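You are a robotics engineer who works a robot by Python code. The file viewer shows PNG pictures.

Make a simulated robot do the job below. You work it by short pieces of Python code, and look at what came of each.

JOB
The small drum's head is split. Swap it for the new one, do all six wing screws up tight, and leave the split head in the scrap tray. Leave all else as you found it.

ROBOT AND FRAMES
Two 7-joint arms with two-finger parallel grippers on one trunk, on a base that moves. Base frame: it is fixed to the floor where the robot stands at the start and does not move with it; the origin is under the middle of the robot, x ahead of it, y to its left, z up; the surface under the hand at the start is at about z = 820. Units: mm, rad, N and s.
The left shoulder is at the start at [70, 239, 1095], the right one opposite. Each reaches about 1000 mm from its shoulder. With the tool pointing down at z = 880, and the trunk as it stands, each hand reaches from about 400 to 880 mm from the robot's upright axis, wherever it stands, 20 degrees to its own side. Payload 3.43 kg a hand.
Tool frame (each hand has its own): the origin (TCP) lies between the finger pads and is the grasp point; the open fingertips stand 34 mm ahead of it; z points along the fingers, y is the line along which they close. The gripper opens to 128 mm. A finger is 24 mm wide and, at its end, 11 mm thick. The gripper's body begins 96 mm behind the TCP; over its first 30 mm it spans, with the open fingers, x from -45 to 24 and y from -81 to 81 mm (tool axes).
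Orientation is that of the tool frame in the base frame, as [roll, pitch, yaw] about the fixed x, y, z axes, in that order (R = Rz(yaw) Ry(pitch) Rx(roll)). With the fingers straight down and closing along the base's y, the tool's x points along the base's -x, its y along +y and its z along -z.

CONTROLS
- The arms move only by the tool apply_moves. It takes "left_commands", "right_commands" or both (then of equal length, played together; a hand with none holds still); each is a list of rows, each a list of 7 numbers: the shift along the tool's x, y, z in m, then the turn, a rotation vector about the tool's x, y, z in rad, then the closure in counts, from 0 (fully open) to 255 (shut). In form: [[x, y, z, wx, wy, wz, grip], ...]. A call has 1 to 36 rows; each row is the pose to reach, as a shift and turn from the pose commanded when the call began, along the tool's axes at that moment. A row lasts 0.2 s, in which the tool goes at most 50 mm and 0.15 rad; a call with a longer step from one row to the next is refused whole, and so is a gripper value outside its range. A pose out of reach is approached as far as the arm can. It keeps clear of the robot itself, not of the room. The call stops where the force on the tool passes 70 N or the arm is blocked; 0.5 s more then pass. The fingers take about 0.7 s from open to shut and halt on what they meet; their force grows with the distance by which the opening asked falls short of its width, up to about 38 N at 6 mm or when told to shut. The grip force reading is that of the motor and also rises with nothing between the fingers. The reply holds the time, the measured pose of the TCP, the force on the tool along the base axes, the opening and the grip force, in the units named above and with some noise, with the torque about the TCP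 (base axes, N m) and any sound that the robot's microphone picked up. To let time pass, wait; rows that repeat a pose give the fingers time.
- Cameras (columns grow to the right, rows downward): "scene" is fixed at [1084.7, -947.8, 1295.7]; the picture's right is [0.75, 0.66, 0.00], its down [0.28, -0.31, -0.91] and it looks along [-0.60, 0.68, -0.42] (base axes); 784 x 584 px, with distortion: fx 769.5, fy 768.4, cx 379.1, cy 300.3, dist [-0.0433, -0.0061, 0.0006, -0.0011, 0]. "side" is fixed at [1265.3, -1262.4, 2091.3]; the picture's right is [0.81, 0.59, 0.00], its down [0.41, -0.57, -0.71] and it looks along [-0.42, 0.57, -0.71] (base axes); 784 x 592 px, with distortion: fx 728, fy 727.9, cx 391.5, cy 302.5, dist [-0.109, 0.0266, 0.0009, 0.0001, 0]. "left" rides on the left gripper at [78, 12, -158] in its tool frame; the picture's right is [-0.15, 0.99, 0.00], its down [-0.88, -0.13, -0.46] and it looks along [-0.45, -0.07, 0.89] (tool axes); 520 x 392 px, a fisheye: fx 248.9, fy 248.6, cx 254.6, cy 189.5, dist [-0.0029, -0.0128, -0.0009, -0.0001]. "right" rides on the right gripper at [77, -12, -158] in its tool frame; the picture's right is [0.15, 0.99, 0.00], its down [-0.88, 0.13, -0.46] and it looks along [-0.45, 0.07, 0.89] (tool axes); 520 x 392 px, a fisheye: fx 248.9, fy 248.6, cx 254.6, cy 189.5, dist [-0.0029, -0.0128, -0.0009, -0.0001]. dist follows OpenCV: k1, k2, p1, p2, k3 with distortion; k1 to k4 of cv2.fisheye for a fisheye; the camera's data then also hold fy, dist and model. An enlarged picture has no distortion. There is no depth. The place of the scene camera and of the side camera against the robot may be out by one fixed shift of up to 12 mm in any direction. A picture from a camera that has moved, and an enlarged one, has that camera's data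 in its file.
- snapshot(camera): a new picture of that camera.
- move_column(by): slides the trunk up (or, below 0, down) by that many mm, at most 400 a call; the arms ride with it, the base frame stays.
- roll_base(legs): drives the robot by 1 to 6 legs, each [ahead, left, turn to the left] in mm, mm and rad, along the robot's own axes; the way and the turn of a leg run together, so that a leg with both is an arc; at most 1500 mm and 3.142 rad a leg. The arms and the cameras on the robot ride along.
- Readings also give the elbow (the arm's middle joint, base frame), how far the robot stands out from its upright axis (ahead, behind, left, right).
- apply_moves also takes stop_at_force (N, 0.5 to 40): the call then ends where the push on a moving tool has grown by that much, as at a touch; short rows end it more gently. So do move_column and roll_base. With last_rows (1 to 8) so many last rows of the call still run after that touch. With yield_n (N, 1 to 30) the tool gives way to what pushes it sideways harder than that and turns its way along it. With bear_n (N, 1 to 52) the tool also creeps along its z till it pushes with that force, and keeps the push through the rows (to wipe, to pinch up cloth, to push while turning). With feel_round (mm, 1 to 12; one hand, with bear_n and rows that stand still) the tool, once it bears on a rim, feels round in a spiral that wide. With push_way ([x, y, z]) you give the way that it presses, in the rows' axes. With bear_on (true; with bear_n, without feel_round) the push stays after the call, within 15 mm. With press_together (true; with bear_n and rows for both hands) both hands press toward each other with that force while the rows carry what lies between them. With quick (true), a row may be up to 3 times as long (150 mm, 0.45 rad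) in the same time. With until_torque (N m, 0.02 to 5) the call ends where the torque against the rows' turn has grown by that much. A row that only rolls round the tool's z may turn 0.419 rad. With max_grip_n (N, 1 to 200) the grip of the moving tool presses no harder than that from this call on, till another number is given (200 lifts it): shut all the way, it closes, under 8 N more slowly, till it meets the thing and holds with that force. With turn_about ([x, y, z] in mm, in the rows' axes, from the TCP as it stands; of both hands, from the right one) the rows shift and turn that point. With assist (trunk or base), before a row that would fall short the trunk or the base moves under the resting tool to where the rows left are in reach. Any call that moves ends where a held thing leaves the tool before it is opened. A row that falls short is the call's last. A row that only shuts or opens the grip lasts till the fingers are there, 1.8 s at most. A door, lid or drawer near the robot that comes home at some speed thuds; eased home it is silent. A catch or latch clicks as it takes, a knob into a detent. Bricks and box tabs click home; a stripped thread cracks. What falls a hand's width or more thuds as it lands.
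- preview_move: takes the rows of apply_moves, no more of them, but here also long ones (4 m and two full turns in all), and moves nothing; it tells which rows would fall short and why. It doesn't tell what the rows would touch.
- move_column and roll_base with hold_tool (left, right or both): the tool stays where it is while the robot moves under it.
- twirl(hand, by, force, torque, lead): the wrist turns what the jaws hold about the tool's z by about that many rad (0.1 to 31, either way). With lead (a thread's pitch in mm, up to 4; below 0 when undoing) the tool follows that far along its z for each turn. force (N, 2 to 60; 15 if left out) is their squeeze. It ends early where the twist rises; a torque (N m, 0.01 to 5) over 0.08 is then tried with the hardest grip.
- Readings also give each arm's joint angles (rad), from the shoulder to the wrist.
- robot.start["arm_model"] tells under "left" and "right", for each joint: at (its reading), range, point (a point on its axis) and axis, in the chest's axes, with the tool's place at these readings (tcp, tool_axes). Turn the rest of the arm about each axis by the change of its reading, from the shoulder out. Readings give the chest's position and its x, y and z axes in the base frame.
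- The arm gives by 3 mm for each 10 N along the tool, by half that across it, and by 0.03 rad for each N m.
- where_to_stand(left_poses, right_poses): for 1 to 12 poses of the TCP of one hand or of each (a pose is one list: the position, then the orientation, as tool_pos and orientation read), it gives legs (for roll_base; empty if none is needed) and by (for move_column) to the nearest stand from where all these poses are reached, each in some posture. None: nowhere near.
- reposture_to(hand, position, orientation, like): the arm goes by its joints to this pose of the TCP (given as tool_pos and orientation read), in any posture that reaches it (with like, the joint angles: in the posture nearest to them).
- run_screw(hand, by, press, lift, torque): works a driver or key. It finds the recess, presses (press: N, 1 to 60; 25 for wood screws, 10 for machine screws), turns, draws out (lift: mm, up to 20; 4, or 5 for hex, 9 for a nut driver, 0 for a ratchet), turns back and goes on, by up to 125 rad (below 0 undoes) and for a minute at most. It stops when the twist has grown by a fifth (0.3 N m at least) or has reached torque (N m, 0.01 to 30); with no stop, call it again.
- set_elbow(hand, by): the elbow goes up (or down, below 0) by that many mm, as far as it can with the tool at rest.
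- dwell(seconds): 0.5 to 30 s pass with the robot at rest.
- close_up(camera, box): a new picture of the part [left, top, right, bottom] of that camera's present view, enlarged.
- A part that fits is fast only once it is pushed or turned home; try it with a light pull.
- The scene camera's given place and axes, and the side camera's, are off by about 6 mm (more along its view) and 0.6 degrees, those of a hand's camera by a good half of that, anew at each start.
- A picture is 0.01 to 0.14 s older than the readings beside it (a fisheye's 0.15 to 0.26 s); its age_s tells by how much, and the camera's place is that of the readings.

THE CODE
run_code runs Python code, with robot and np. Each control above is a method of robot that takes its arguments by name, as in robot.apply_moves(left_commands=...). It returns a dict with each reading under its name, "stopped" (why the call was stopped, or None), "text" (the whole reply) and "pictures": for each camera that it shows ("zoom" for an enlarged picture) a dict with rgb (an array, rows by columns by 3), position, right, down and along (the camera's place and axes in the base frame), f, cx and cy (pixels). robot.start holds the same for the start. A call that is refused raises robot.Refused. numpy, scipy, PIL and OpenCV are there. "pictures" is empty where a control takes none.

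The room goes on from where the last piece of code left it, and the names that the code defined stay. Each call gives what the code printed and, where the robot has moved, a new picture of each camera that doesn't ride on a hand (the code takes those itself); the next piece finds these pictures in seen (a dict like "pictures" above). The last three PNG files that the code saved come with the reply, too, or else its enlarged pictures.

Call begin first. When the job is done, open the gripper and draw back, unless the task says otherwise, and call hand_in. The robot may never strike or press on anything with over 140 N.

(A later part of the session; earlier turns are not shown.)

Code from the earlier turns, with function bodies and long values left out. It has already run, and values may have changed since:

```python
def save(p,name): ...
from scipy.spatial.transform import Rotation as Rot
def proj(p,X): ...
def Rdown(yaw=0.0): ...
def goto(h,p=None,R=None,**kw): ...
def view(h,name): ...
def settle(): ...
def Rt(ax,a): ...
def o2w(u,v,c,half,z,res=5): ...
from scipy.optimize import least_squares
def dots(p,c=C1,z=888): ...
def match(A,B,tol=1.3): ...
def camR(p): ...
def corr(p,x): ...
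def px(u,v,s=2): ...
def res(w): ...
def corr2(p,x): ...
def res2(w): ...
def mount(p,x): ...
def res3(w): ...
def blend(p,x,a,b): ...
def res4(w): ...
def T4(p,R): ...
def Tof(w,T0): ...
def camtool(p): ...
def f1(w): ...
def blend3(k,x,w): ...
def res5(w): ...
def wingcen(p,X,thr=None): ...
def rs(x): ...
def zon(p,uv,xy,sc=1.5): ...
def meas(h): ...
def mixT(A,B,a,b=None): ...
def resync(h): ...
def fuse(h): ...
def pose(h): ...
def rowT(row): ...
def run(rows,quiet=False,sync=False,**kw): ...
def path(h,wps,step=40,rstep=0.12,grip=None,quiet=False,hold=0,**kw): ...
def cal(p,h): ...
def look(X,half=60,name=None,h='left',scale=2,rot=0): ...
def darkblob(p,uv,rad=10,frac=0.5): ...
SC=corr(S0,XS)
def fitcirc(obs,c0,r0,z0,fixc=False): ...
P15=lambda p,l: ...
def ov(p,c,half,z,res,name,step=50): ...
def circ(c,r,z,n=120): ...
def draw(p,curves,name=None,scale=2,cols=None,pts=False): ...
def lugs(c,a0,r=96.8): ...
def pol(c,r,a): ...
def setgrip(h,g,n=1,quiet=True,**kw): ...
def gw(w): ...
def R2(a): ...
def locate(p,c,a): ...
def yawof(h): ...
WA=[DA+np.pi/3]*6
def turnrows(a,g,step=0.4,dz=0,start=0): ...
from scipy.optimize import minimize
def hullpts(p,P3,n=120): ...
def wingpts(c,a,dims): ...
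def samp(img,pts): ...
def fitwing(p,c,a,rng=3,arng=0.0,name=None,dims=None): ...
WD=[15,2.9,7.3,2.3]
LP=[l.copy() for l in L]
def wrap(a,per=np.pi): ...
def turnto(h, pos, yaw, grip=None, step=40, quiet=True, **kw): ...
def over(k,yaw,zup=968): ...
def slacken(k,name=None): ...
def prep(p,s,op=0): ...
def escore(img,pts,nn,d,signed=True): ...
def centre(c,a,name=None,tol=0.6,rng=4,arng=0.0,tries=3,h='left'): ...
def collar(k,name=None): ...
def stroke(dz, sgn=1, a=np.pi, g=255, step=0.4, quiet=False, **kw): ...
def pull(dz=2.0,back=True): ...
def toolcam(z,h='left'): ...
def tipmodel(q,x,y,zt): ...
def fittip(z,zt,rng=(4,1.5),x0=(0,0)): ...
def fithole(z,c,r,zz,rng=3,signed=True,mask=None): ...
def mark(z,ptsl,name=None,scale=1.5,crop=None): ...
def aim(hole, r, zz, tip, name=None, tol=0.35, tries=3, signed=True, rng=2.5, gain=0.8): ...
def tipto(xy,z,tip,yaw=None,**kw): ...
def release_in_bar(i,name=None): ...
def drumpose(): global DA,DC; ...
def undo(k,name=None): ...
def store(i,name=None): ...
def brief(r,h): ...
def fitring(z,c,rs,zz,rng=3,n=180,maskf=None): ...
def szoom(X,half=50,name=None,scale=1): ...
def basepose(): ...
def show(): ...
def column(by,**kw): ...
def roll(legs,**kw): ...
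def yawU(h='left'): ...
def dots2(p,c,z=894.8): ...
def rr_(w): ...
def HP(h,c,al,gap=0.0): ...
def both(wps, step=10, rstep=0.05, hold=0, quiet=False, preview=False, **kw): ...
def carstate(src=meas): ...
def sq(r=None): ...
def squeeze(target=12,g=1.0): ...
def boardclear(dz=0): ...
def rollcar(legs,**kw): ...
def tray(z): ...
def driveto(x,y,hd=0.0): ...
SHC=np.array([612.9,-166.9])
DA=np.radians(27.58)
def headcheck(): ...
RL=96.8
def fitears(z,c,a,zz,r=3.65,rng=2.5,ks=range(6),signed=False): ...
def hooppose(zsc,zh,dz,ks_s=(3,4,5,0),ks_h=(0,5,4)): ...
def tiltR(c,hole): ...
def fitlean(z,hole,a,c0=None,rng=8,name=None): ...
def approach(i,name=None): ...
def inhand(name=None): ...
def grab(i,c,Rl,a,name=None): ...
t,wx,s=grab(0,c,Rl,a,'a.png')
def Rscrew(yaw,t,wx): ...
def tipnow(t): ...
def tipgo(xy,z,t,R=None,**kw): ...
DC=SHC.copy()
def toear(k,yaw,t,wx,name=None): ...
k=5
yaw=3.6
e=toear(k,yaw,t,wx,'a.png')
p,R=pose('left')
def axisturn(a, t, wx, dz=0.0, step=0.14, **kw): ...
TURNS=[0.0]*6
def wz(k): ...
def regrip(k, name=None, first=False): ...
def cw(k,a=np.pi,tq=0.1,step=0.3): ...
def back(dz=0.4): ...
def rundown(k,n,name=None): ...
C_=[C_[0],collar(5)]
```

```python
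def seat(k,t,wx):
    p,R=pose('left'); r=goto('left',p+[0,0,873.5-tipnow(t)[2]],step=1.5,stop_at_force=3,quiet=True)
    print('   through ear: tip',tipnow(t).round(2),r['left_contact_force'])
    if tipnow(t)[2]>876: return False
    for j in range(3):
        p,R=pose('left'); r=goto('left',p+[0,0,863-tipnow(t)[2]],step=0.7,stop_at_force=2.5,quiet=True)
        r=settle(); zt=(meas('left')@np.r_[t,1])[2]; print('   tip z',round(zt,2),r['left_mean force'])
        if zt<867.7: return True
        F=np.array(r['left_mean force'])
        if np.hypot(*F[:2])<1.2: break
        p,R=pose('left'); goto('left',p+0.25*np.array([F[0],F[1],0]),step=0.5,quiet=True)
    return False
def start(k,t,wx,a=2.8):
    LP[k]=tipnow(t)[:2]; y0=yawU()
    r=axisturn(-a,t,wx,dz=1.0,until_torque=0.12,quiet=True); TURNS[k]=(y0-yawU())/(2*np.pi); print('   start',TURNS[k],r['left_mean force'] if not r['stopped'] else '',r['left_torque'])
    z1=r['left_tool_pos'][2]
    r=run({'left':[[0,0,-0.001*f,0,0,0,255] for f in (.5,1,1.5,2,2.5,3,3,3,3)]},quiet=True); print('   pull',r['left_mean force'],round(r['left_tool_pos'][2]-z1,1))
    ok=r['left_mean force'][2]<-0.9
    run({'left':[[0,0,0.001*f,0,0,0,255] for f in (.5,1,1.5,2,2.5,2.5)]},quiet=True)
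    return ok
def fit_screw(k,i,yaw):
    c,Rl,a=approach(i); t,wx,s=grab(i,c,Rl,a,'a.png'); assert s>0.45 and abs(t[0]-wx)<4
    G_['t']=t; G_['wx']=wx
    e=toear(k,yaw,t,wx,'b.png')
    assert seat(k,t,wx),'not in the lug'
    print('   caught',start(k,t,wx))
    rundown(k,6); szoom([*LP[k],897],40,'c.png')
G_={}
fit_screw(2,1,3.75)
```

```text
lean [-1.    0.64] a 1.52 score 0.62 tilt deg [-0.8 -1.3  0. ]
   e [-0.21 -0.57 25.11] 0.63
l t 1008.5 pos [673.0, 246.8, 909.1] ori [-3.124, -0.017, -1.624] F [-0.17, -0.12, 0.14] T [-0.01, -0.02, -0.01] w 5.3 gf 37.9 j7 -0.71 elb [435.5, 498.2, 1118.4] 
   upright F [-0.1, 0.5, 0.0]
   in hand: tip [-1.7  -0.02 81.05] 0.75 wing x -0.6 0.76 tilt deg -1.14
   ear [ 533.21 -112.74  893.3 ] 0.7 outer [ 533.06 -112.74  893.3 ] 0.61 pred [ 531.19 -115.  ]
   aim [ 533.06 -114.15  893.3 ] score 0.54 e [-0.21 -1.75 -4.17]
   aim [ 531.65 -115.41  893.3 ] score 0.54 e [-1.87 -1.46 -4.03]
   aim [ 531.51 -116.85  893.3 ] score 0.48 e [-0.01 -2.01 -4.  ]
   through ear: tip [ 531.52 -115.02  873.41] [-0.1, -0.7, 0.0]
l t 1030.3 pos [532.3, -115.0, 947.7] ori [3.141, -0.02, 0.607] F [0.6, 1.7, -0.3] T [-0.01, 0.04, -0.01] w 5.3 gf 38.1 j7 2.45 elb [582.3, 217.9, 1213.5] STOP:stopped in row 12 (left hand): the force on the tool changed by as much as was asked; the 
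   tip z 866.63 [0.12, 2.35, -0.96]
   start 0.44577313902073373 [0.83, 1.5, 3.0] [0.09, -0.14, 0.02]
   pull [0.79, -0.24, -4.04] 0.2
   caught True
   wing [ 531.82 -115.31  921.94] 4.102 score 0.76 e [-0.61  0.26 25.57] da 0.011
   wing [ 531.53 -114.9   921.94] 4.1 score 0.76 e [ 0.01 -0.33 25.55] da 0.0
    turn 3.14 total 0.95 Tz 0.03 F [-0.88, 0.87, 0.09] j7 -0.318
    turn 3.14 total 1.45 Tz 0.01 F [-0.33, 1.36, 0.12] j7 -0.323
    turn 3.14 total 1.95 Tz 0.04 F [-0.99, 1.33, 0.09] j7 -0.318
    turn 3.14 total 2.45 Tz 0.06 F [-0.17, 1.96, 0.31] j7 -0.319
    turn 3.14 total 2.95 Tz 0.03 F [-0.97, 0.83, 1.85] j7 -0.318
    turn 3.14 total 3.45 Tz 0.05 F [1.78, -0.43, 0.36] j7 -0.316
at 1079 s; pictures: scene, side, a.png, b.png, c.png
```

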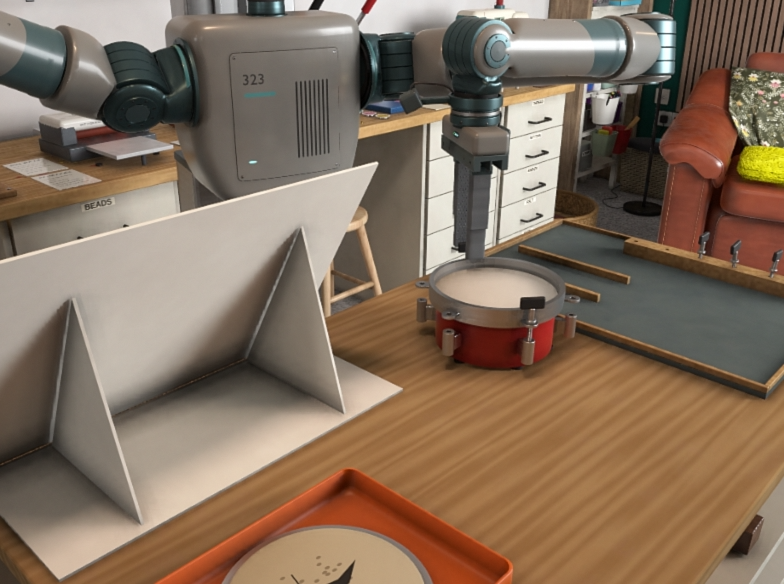

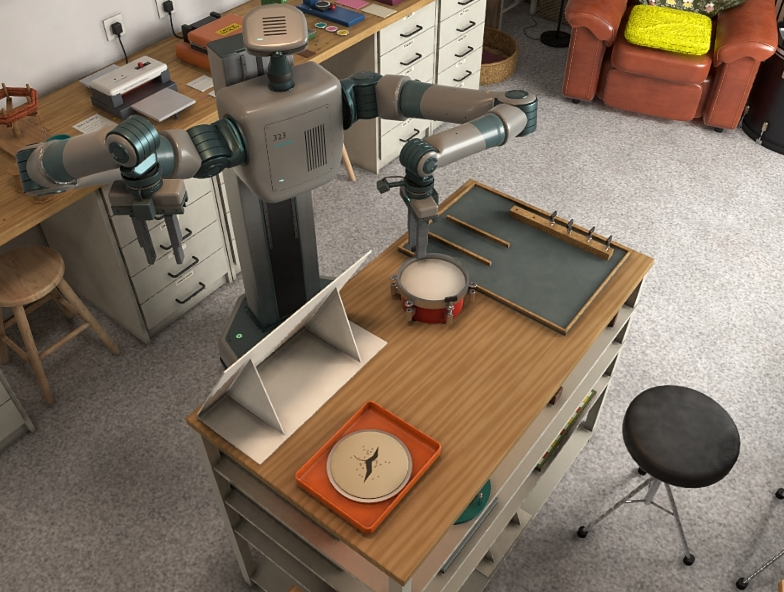

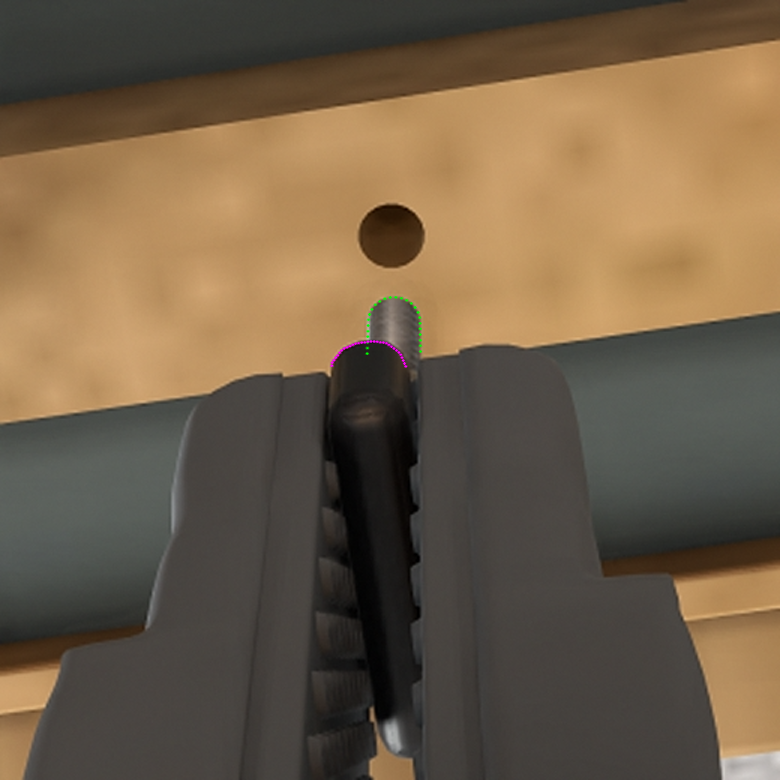

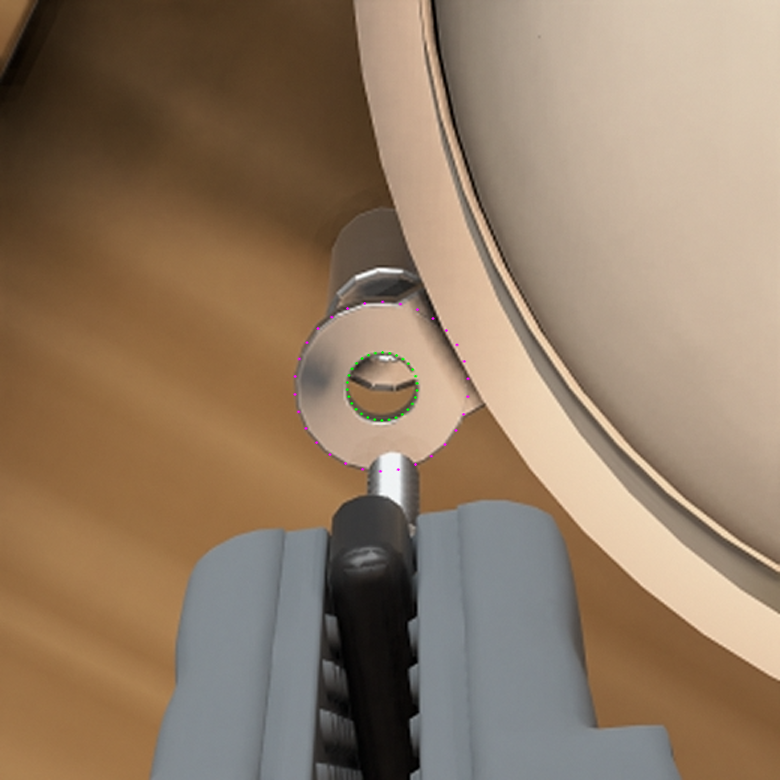

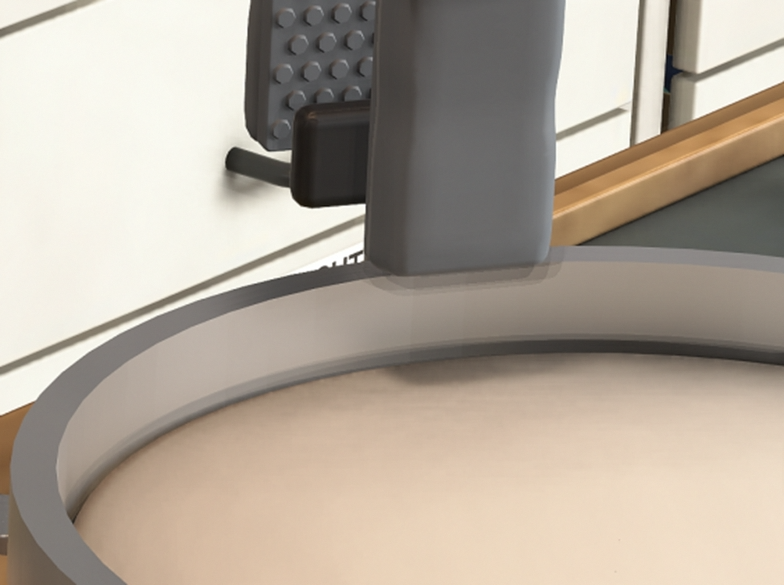

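```python
def fitear2(z,c,tip,rng=2.5):
    c=np.array(c[:2],float); i1=prep(z,1.8); i2=prep(z,1.0); q=toolcam(z)
    tp=tipmodel(q,*tip)[0]; u0,u1,v0=tp[:,0].min()-6,tp[:,0].max()+6,tp[:,1].min()-6; vf=proj(q,[15,0,33])[0][1]-8
    P=[hullpts(z,circ(c,r_,893.3,60),n_) for r_,n_ in ((3.65,70),(9.0,90))]
    pts=np.vstack([p[0] for p in P]); nn=np.vstack([p[1] for p in P])
    o=proj(z,[*c,893.3])[0]; J=np.stack([proj(z,[c[0]+1,c[1],893.3])[0]-o,proj(z,[c[0],c[1]+1,893.3])[0]-o],1)
    def sc(img,w,d):
        pp=pts+J@w; m=(pp[:,1]<vf)&~((pp[:,0]>u0)&(pp[:,0]<u1)&(pp[:,1]>v0))
        return escore(img,pp[m],nn[m],d,False),pp[m]
    best=max(((sc(i1,np.array([dx,dy]),2.5)[0],dx,dy) for dx in np.arange(-rng,rng+.01,0.3) for dy in np.arange(-rng,rng+.01,0.3)))
    w0=np.array(best[1:]); s=minimize(lambda w:-sc(i2,w,1.5)[0],w0,method='Nelder-Mead',options=dict(initial_simplex=np.vstack([w0,w0+0.2*np.eye(2)]),xatol=0.01))
    return np.r_[c+s.x,893.3],-s.fun,sc(i2,s.x,1.5)[1]
def toear(k,yaw,t,wx,name=None):
    l=lugs(DC,DA,RL)[k]; p,R=pose('left')
    goto('left',[p[0],p[1],1030],step=25,quiet=True)
    turnto('left',[*l,1030],yaw)
    tipgo(l,916,t,Rscrew(yaw,t,wx),step=10,hold=2,quiet=True)
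    z=look([*l,893],35); e,s,pts=fitear2(z,l,t,rng=5); print('   ear',e.round(2),round(s,2),'pred',l.round(2)); assert s>0.35
    tipgo(e,898,t,step=6,hold=1,quiet=True)
    for it in range(3):
        z=look([*l,893],35); e,s,pts=fitear2(z,e,t,rng=2); tp,tR=z['tool']; d=(e-(tp+tR@t))[:2]; print('   aim',e.round(2),round(s,2),d.round(2))
        if name: mark(z,[tipmodel(toolcam(z),*t)[0],pts],name)
        assert s>0.3
        if np.linalg.norm(d)<0.5 or it==2: break
        p,R=pose('left'); goto('left',p+0.7*np.r_[d,0],step=0.5,hold=1,quiet=True)
    return e
def updrum(ks):
    global DC,DA
    s=least_squares(lambda w:np.concatenate([lugs(w[:2],w[2],RL)[k]-LP[k] for k in ks]),[*DC,DA]); DC=s.x[:2]; DA=s.x[2]; print('   drum',DC,DA)
updrum([5,2])
fit_screw(0,2,3.75)
```

```text
drum [ 612.426 -167.393] 0.47159365447550133
   lean [0.33 1.73] a 1.53 score 0.6 tilt deg [-2.2  0.4  0. ]
   e [ 0.26 -0.44 25.54] 0.67
l t 1089.2 pos [730.4, 246.6, 910.3] ori [3.136, -0.04, -1.61] F [0.32, 0.15, 0.42] T [0.03, -0.02, 0.0] w 4.7 gf 37.6 j7 -0.827 elb [466.6, 472.4, 1117.5] 
   upright F [0.3, 0.0, -0.7]
   in hand: tip [-1.73  0.2  81.05] 0.68 wing x 0.5 0.6 tilt deg -2.3
   ear [ 697.21 -122.47  893.3 ] 0.88 pred [ 698.66 -123.42]
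   aim [ 698.01 -122.54  893.3 ] 0.85 [ 0.73 -0.25]
   aim [ 697.83 -122.57  893.3 ] 0.85 [ 0.27 -0.02]
   through ear: tip [ 697.55 -122.5   873.59] [0.6, 0.5, -0.5]
l t 1110.2 pos [696.0, -123.7, 947.8] ori [-3.141, -0.039, 0.604] F [1.2, 0.3, -1.0] T [-0.09, -0.01, -0.03] w 4.7 gf 37.6 j7 1.993 elb [591.5, 196.7, 1184.0] STOP:stopped in row 11 (left hand): the force on the tool changed by as much as was asked; the 
   tip z 866.75 [2.37, -0.04, 0.31]
   start 0.44558151309258537 [1.55, 0.64, 2.32] [-0.01, -0.03, 0.02]
   pull [-1.16, -0.59, -4.21] 0.3
   caught True
   wing [ 697.45 -122.49  921.94] 4.099 score 0.67 e [ 0.41 -0.42 25.42] da 0.011
    turn 3.14 total 0.95 Tz 0.03 F [3.76, 0.96, -0.29] j7 -0.82
    turn 3.14 total 1.45 Tz 0.01 F [1.21, 1.01, 0.1] j7 -0.815
    turn 3.14 total 1.95 Tz 0.04 F [0.58, 2.16, 2.18] j7 -0.822
    turn 3.14 total 2.45 Tz 0.04 F [-0.14, 2.3, 2.08] j7 -0.819
    turn 3.14 total 2.95 Tz 0.0 F [1.61, 0.38, -0.04] j7 -0.813
    turn 3.14 total 3.45 Tz 0.01 F [4.06, 1.45, 0.16] j7 -0.817
at 1160 s; pictures: scene, side, a.png, b.png, c.png
```

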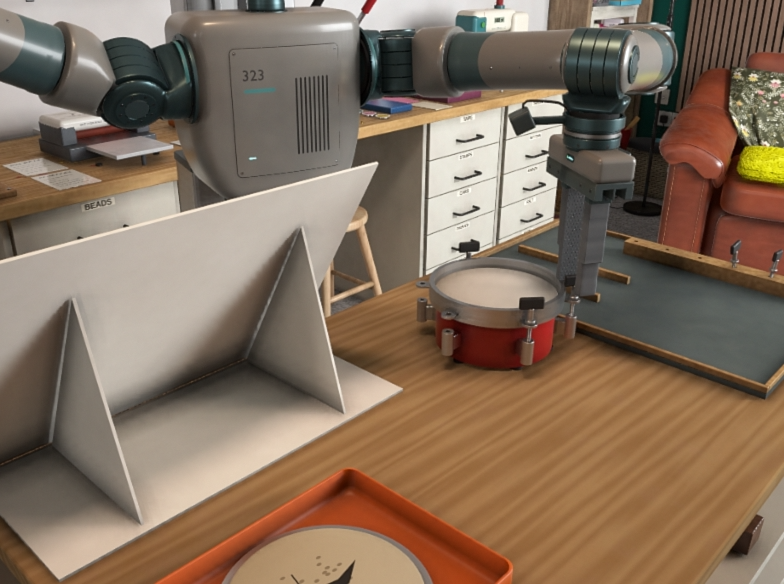

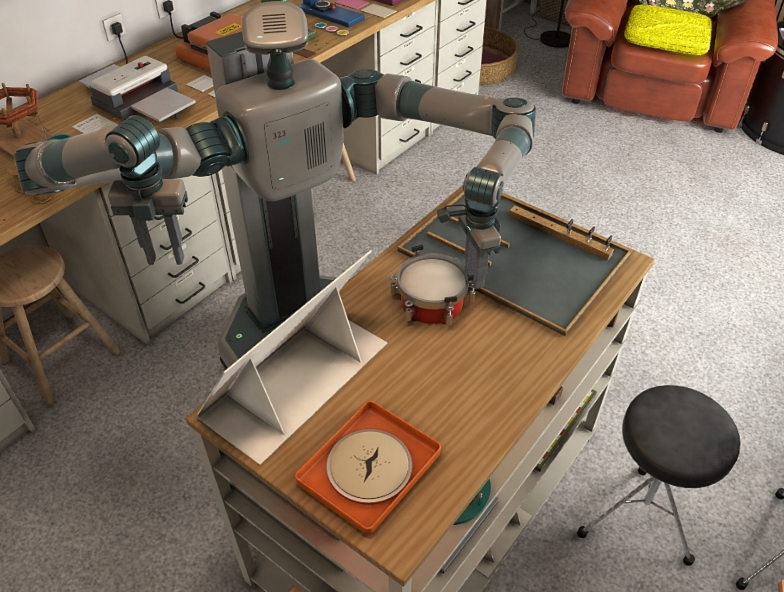

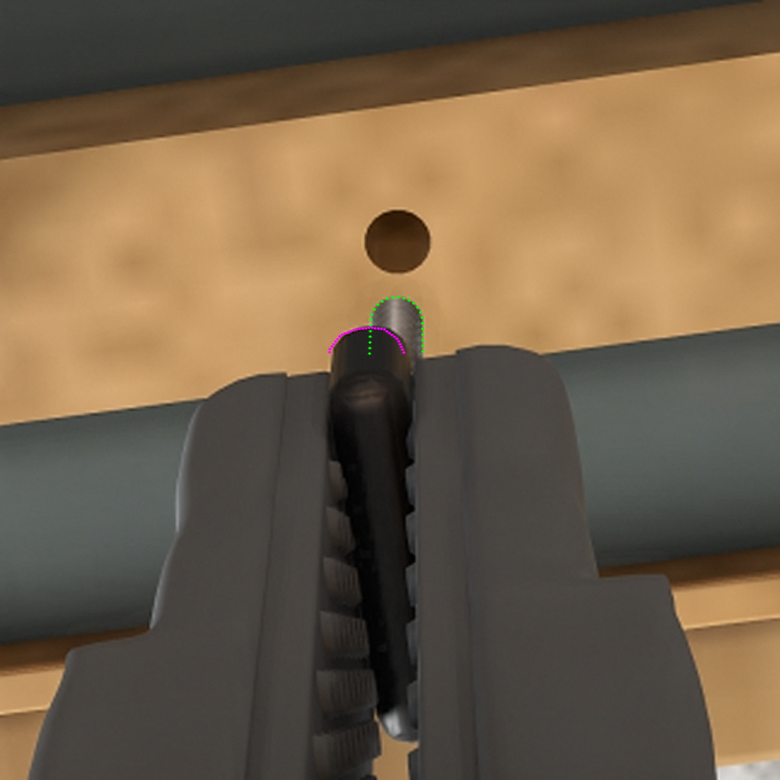

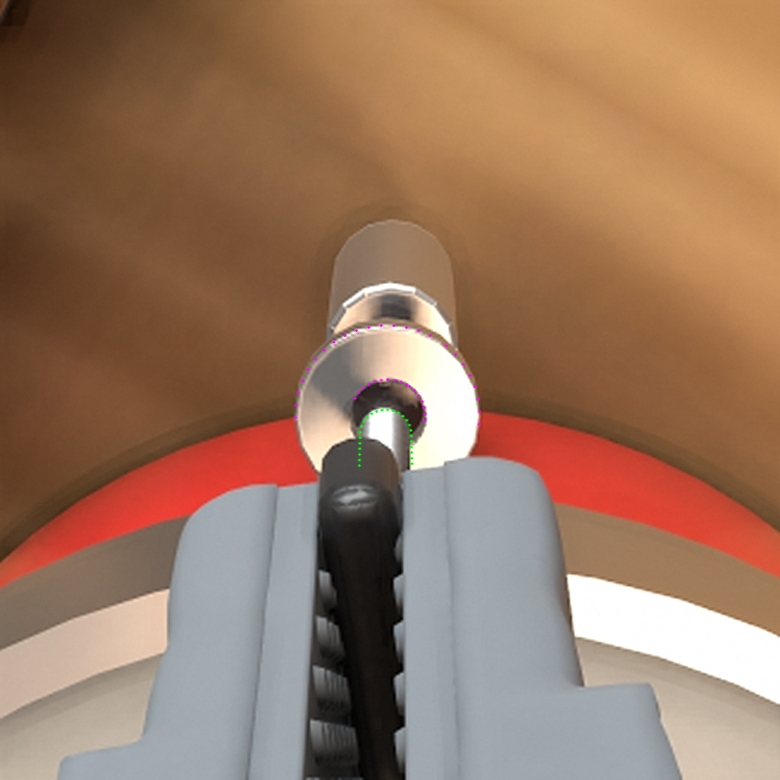

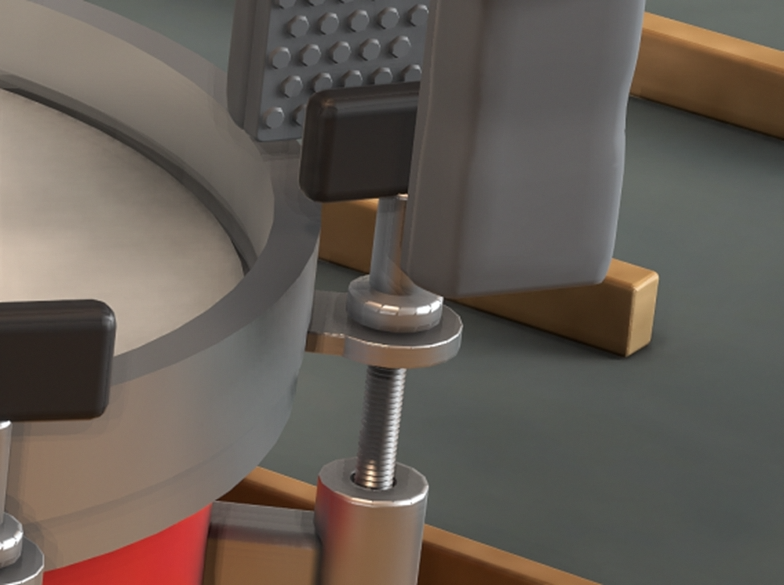

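```python
updrum([5,2,0]); fit_screw(3,3,3.65)
updrum([3,0]); fit_screw(1,4,3.75)
```

```text
drum [ 612.075 -167.187] 0.4751524502037046
   lean [-2.61 -4.16] a 1.521 score 0.74 tilt deg [ 5.3 -3.3  0. ]
   e [-0.46  0.41 25.07] 0.67
l t 1170.2 pos [780.0, 236.0, 908.6] ori [-3.09, 0.093, -1.618] F [0.07, 0.3, 0.4] T [0.0, 0.01, 0.03] w 5.3 gf 37.8 j7 -0.838 elb [501.5, 430.9, 1120.3] 
   upright F [0.1, 0.3, -0.9]
   in hand: tip [-1.5  -0.05 81.05] 0.78 wing x -0.6 0.75 tilt deg -0.93
   ear [ 527.18 -210.8   893.3 ] 0.64 pred [ 526.   -211.47]
   aim [ 527.99 -211.16  893.3 ] 0.51 [ 0.27 -0.  ]
l t 1184.5 pos [527.5, -209.9, 973.9] ori [3.139, -0.014, 0.51] F [-0.2, -0.1, -0.4] T [-0.03, 0.03, 0.0] w 5.3 gf 38.2 j7 2.367 elb [584.3, 123.2, 1222.3] STOP:stopped in row 6 (left hand): the force on the tool changed by as much as was asked; the c
   through ear: tip [ 527.26 -210.22  892.84] [-0.2, -0.1, -0.4]
Traceback (most recent call last):
  File "code78", line 2, in <module>
    updrum([5,2,0]); fit_screw(3,3,3.65)
                     ~~~~~~~~~^^^^^^^^^^
  File "code76", line 26, in fit_screw
    assert seat(k,t,wx),'not in the lug'
           ~~~~^^^^^^^^
AssertionError: not in the lug
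at 1185 s; pictures: scene, side, a.png, b.png
```

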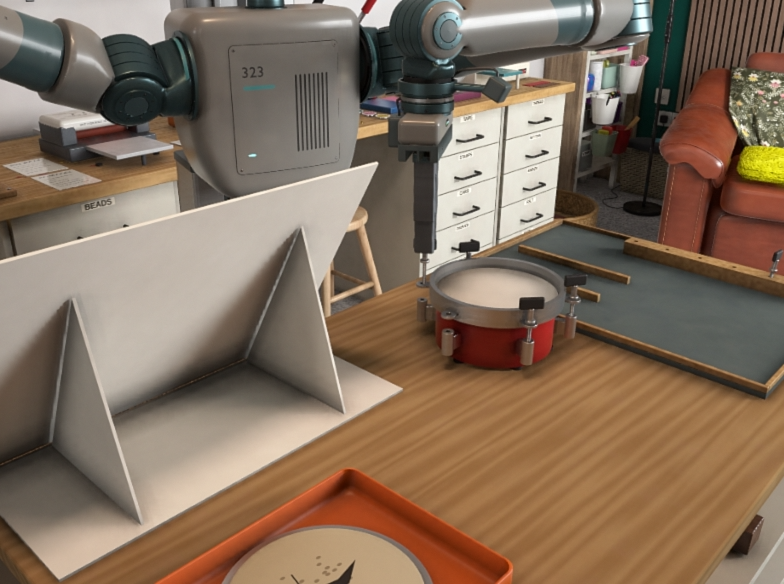

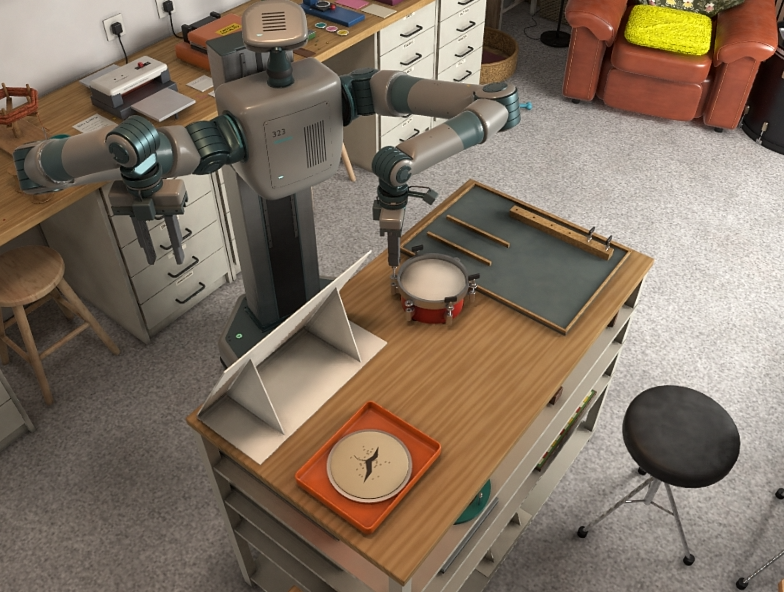

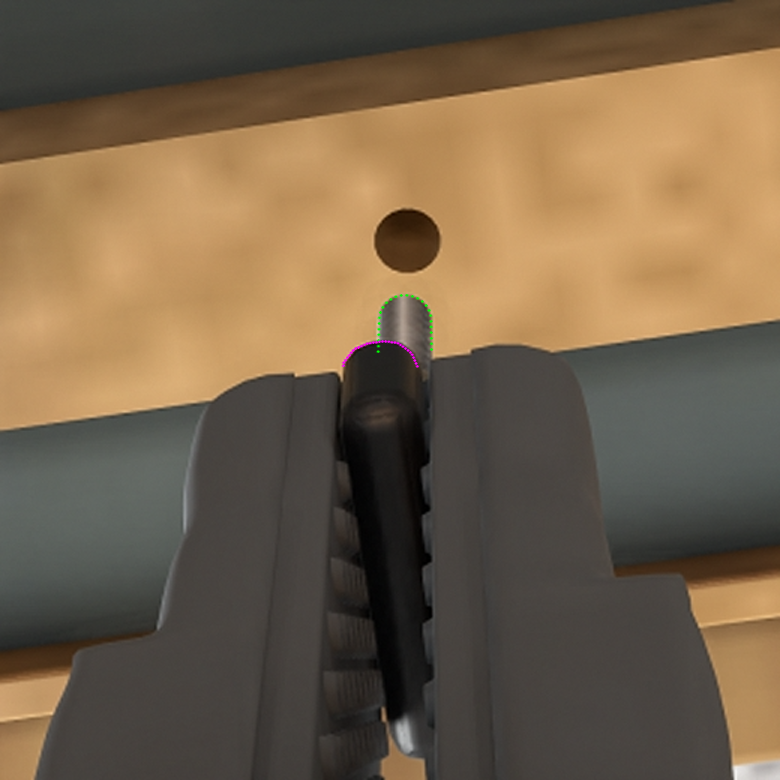

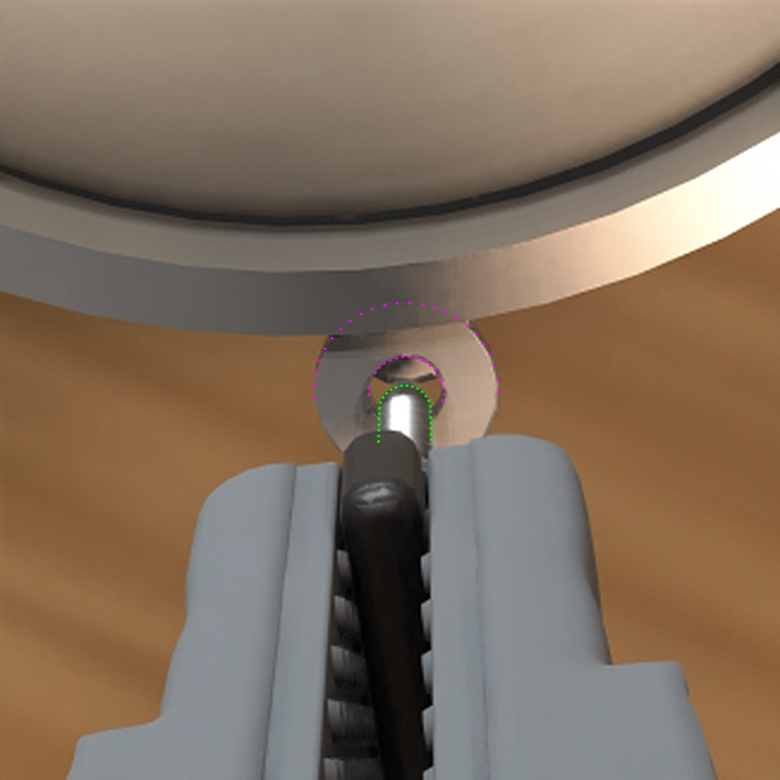

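```python
t,wx=G_['t'],G_['wx']; k=3
szoom([527,-211,890],30,'a.png')
z=look([527,-211,893],22); e,s,pts=fitear2(z,[527.5,-211],t,rng=2); tp,tR=z['tool']; print(e,s,e-(tp+tR@t)); mark(z,[tipmodel(toolcam(z),*t)[0],pts],'b.png')
```

```text
[ 526.655 -210.909  893.3  ] 0.3341653048992157 [-1.022 -0.556  0.404]
at 1185 s; pictures: a.png, b.png
```

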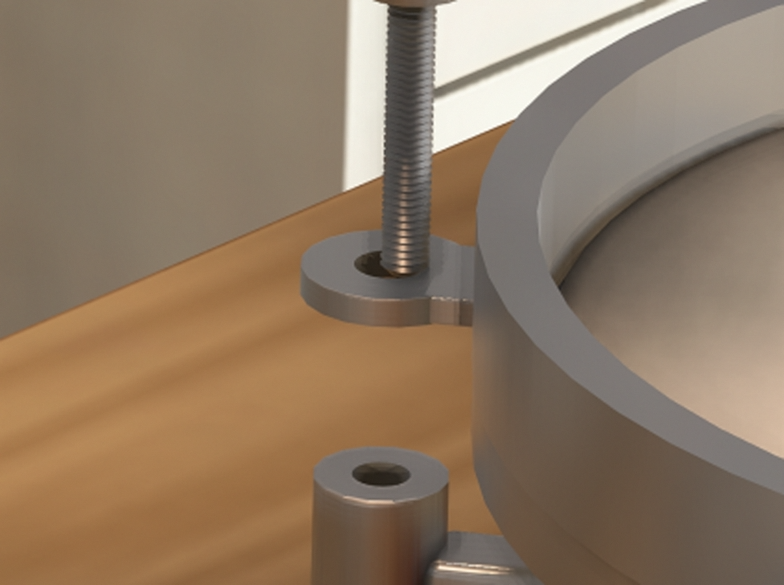

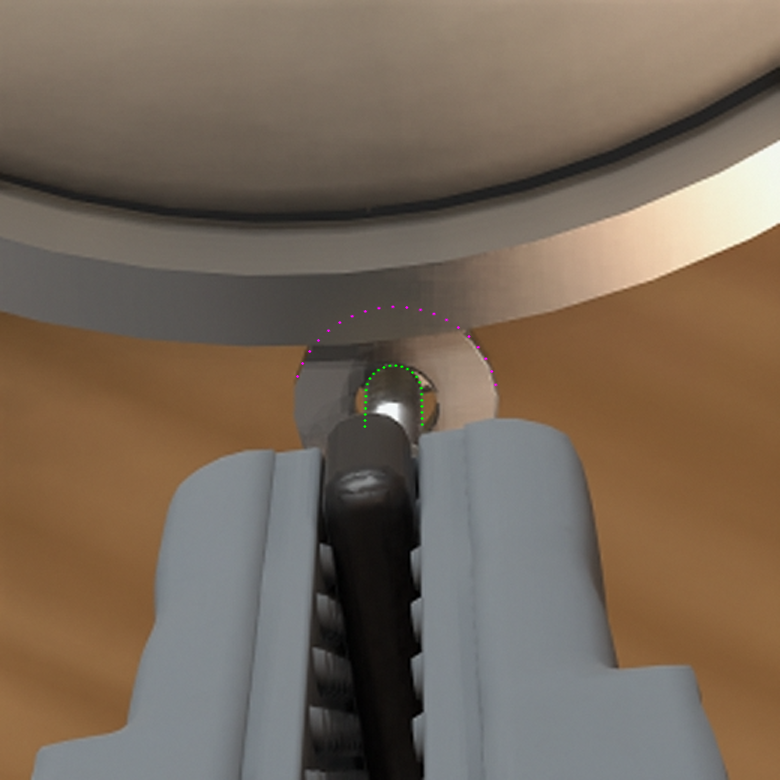

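```python
p,R=pose('left'); path('left',[(p+[0,0,2],None,1),(p+[-1.5,-1.0,2],None,0.5)],hold=2,quiet=True)
szoom([527,-211,890],30,'a.png')
assert seat(k,t,wx),'not in the lug'
print('   caught',start(k,t,wx))
rundown(k,6); szoom([*LP[k],897],40,'c.png')
```

```text
through ear: tip [ 526.66 -211.75  873.65] [0.4, -0.2, 0.2]
l t 1192.7 pos [525.4, -212.5, 947.1] ori [3.141, -0.015, 0.51] F [-0.5, 1.6, -0.3] T [0.07, 0.03, 0.02] w 5.3 gf 38.4 j7 2.386 elb [588.3, 120.8, 1207.3] STOP:stopped in row 12 (left hand): the force on the tool changed by as much as was asked; the 
   tip z 866.04 [-0.01, 1.92, -0.33]
   start 0.445817419126157 [1.93, -1.03, -0.57] [-0.06, -0.01, 0.06]
   pull [1.65, 0.25, -4.78] 0.6
   caught True
   wing [ 525.67 -212.34  921.94] 4.0 score 0.72 e [ 0.12 -0.3  26.26] da 0.006
    turn 3.14 total 0.95 Tz 0.0 F [-0.1, 1.49, 1.82] j7 -0.396
    turn 3.14 total 1.45 Tz 0.05 F [-2.94, -0.88, 1.64] j7 -0.398
    turn 3.14 total 1.95 Tz 0.01 F [-2.45, 0.08, 1.47] j7 -0.396
    turn 3.14 total 2.45 Tz 0.06 F [-3.27, -0.68, -0.15] j7 -0.403
    turn 3.14 total 2.95 Tz 0.02 F [0.44, 1.0, 0.37] j7 -0.393
    turn 3.14 total 3.45 Tz 0.02 F [-0.83, -0.32, -0.12] j7 -0.396
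at 1242 s; pictures: scene, side, a.png, c.png
```

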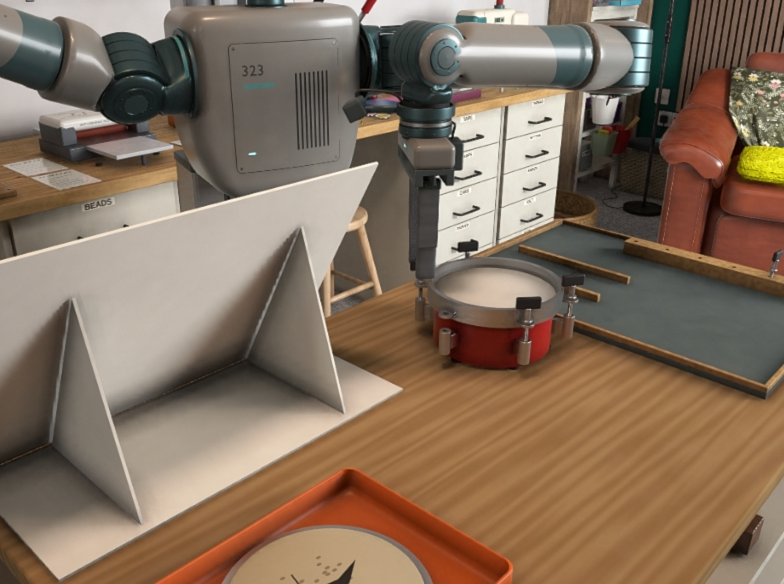

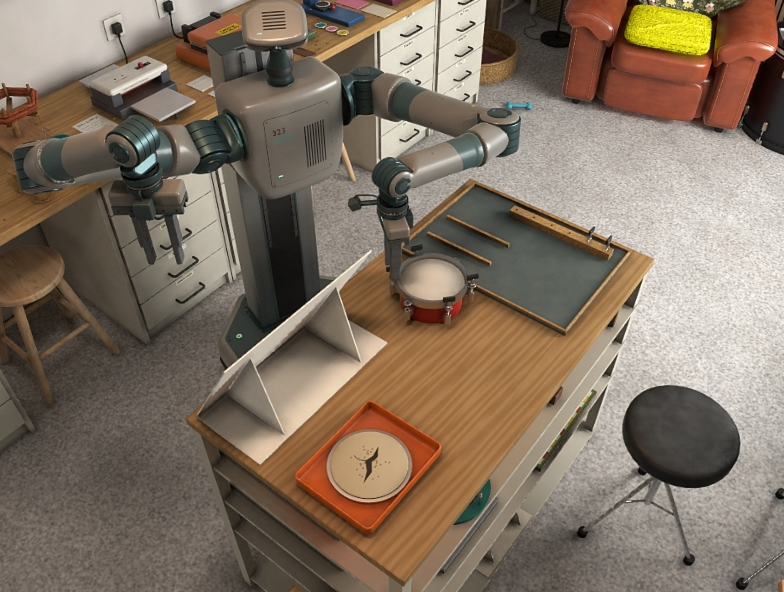

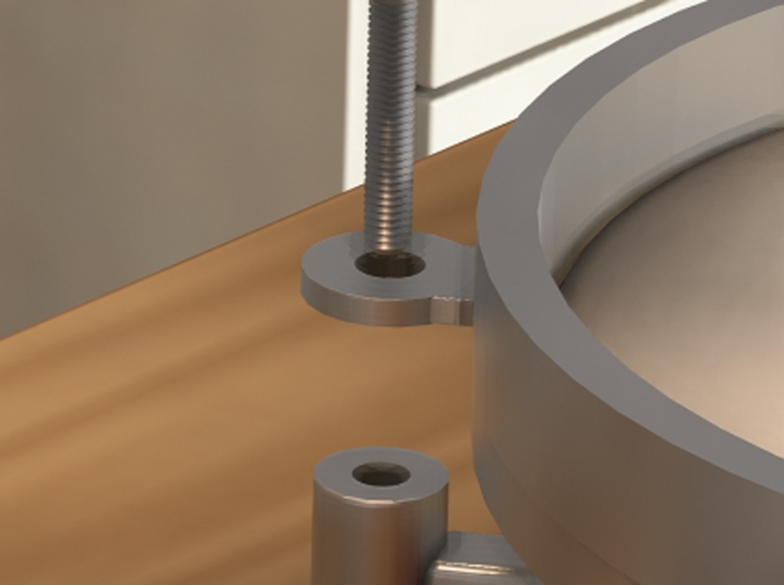

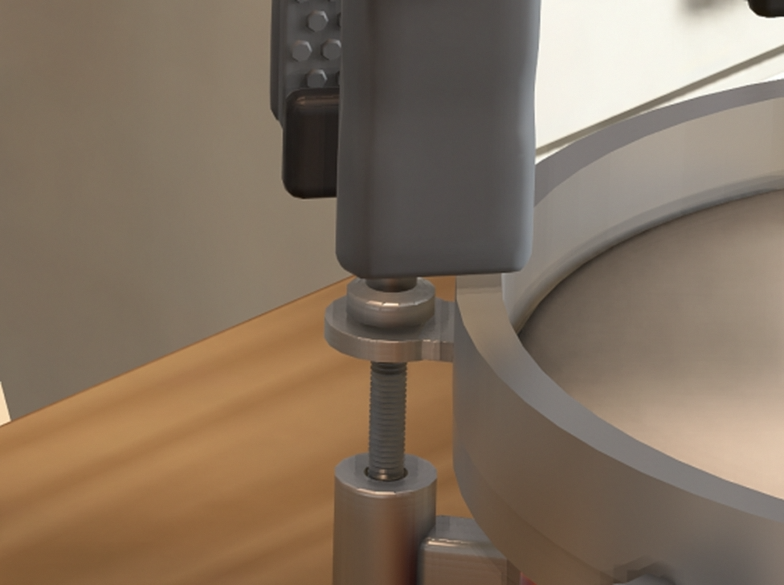

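```python
INS=[5,2,0,3]
def scenedrum(name=None):
    global DC,DA
    z=szoom([*DC,905],100); Ls=lugs(DC,DA,RL); got={}; pl=[]
    for k in INS:
        c,a,s=fitwing(z,[*Ls[k],wz(k)],WA[k],rng=9); pl.append(hullpts(z,wingpts(c,a,WD))[0])
        if s>0.4: got[k]=c[:2]
    v=(DC-SC['position'][:2]); v/=np.linalg.norm(v); Wm=np.array([[v[1],-v[0]],0.4*v])
    s=least_squares(lambda w:np.concatenate([Wm@(lugs(w[:2],w[2],RL)[k]-got[k]) for k in got]),[*DC,DA],loss='soft_l1',f_scale=0.3)
    for k in INS: WA[k]+=s.x[2]-DA
    DC=s.x[:2]; DA=s.x[2]; print('   drum',DC.round(2),round(np.degrees(DA),2),list(got),np.abs(s.fun).max().round(2))
    Ls=lugs(DC,DA,RL)
    for k in range(6): LP[k]=Ls[k].copy()
    if name: mark(z,pl,name,1.3)
def fit_screw(k,i,yaw):
    c,Rl,a=approach(i); t,wx,s=grab(i,c,Rl,a); assert s>0.45 and abs(t[0]-wx)<4
    G_['t']=t; G_['wx']=wx
    scenedrum('a.png')
    e=toear(k,yaw,t,wx,'b.png')
    assert seat(k,t,wx),'not in the lug'
    print('   caught',start(k,t,wx))
    rundown(k,6); INS.append(k); szoom([*LP[k],897],40,'c.png')
fit_screw(1,4,3.75)
```

```text
lean [1.02 4.33] a 1.535 score 0.62 tilt deg [-5.6  1.3  0. ]
   e [-0.14 -0.61 25.51] 0.66
l t 1253.1 pos [841.6, 247.5, 908.9] ori [3.12, -0.097, -1.606] F [-0.39, -0.37, -0.14] T [-0.06, 0.02, 0.02] w 5.1 gf 38.2 j7 -1.124 elb [529.7, 393.7, 1119.8] 
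   upright F [0.1, 0.1, -0.6]
   in hand: tip [-1.12  0.52 81.05] 0.8 wing x -0.9 0.63 tilt deg -0.22
   drum [ 611.2  -169.42] 26.64 [5, 2, 0, 3] 0.56
   ear [616.7  -73.31 893.3 ] 0.81 pred [616.86 -72.78]
   aim [617.42 -73.13 893.3 ] 0.8 [ 0.53 -0.03]
   aim [617.   -73.43 893.3 ] 0.8 [-0.14 -0.36]
   through ear: tip [616.96 -73.43 873.59] [-1.2, -0.5, -0.2]
l t 1272.1 pos [618.0, -73.0, 952.1] ori [-3.135, -0.001, 0.609] F [0.1, 0.0, -0.6] T [0.03, -0.01, 0.0] w 5.1 gf 37.9 j7 2.187 elb [582.6, 262.3, 1166.8] STOP:stopped in row 8 (left hand): the force on the tool changed by as much as was asked; the c
   tip z 871.15 [0.13, 0.43, -0.03]
Traceback (most recent call last):
  File "code81", line 24, in <module>
    fit_screw(1,4,3.75)
    ~~~~~~~~~^^^^^^^^^^
  File "code81", line 21, in fit_screw
    assert seat(k,t,wx),'not in the lug'
           ~~~~^^^^^^^^
AssertionError: not in the lug
at 1273 s; pictures: scene, side, a.png, b.png
```

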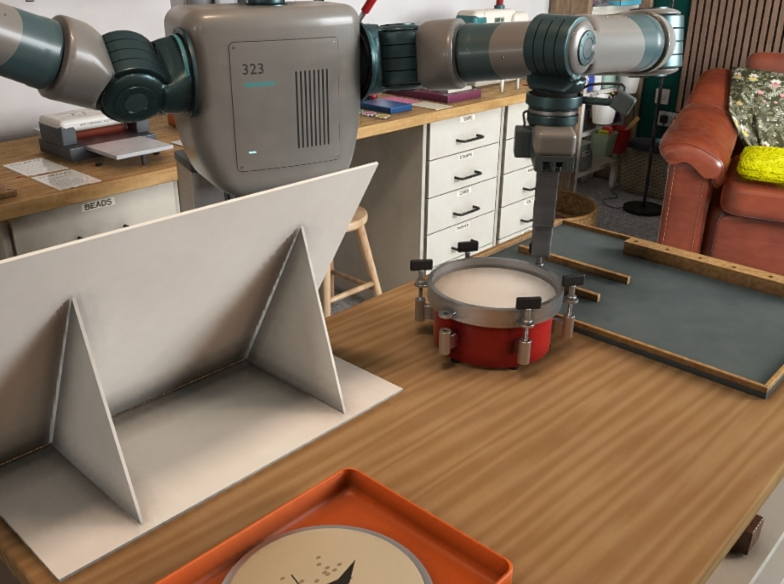

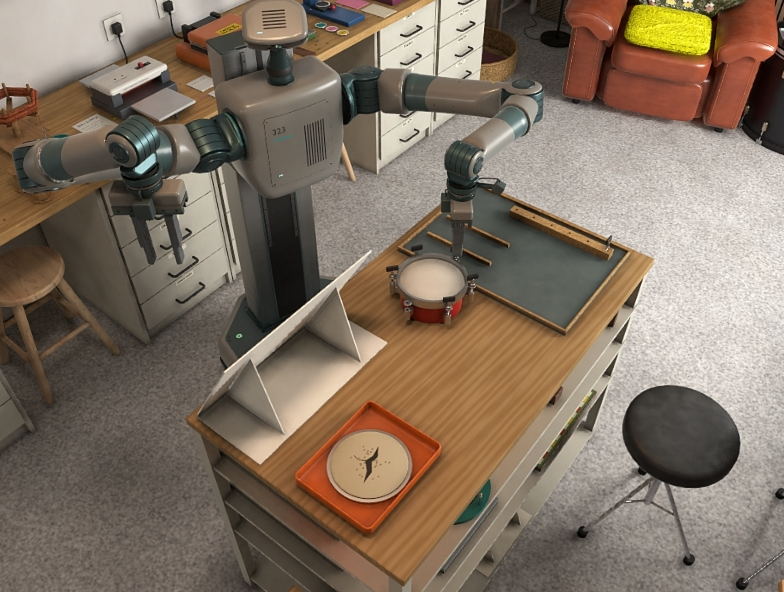

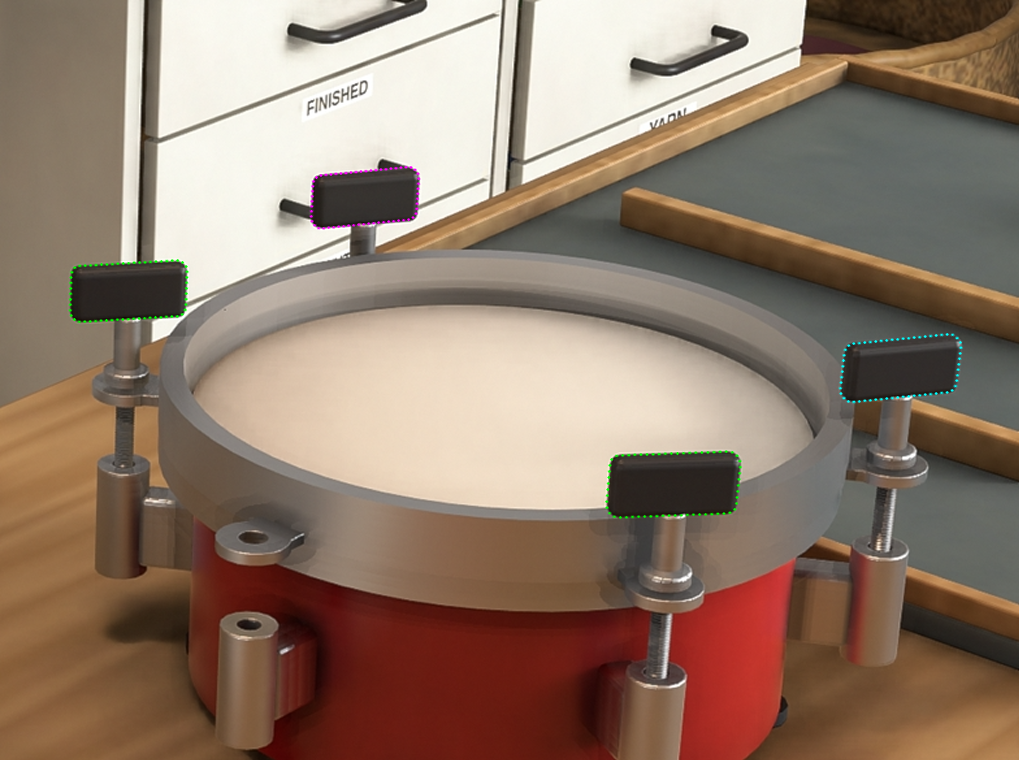

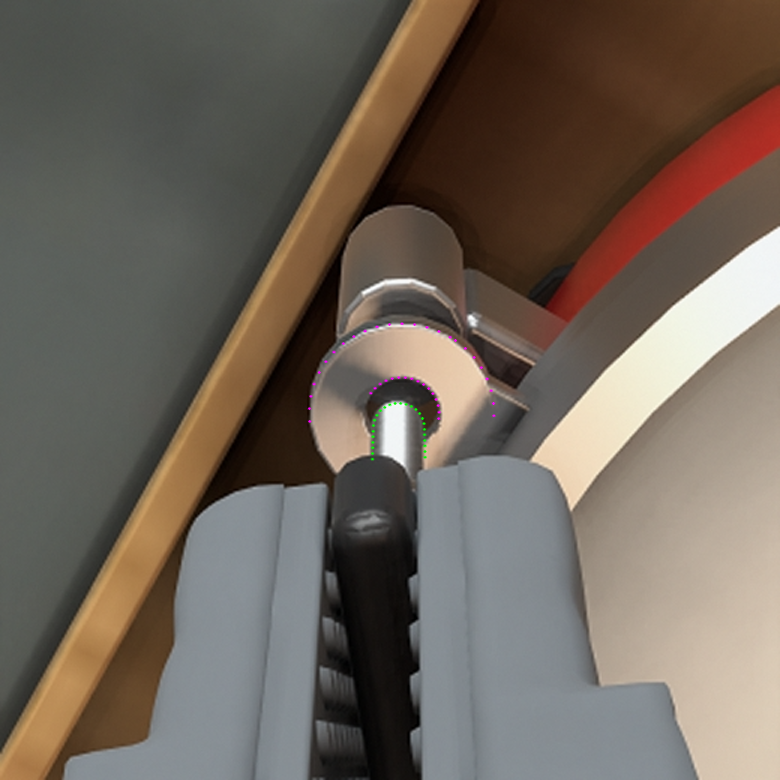

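```python
def fitlug(z,c,rng=2.5):
    c=np.array(c[:2],float); i1=prep(z,1.8); i2=prep(z,1.0)
    p1,n1=hullpts(z,np.vstack([circ(c,6.9,870.2,60),circ(c,6.9,840.4,60)]),120); p2,n2=hullpts(z,circ(c,6.9,870.2,60),80)
    o=proj(z,[*c,870.4])[0]; vmax=proj(z,circ(c,6.9,870.4))[:,1].min(); lim=vmax+0.55*(o[1]-vmax)
    m1=p1[:,1]<lim; m2=p2[:,1]<lim; pts=np.vstack([p1[m1],p2[m2]]); nn=np.vstack([n1[m1],n2[m2]])
    o=proj(z,[*c,860])[0]; J=np.stack([proj(z,[c[0]+1,c[1],860])[0]-o,proj(z,[c[0],c[1]+1,860])[0]-o],1)
    best=max(((escore(i1,pts+J@[dx,dy],nn,2.5,False),dx,dy) for dx in np.arange(-rng,rng+.01,0.25) for dy in np.arange(-rng,rng+.01,0.25)))
    w0=np.array(best[1:]); s=minimize(lambda w:-escore(i2,pts+J@w,nn,1.5,False),w0,method='Nelder-Mead',options=dict(initial_simplex=np.vstack([w0,w0+0.2*np.eye(2)]),xatol=0.01))
    return np.r_[c+s.x,870.4],-s.fun,pts+J@s.x
def lugerr(t,name=None):
    tw=tipnow(t); z=look([*tw[:2],872],25); e,s,pts=fitlug(z,tw); tp,tR=z['tool']; d=(e-(tp+tR@t))[:2]; print('   lug',e.round(2),round(s,2),'move',d.round(2))
    if name: mark(z,[pts],name)
    return d,s
t,wx=G_['t'],G_['wx']; k=1
p,R=pose('left'); goto('left',p+[0,0,2],step=1,hold=2,quiet=True)
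d,s=lugerr(t,'a.png')
```

```text
lug [615.85 -73.13 870.4 ] 0.84 move [-0.75 -0.33]
at 1273 s; pictures: scene, side, a.png
```

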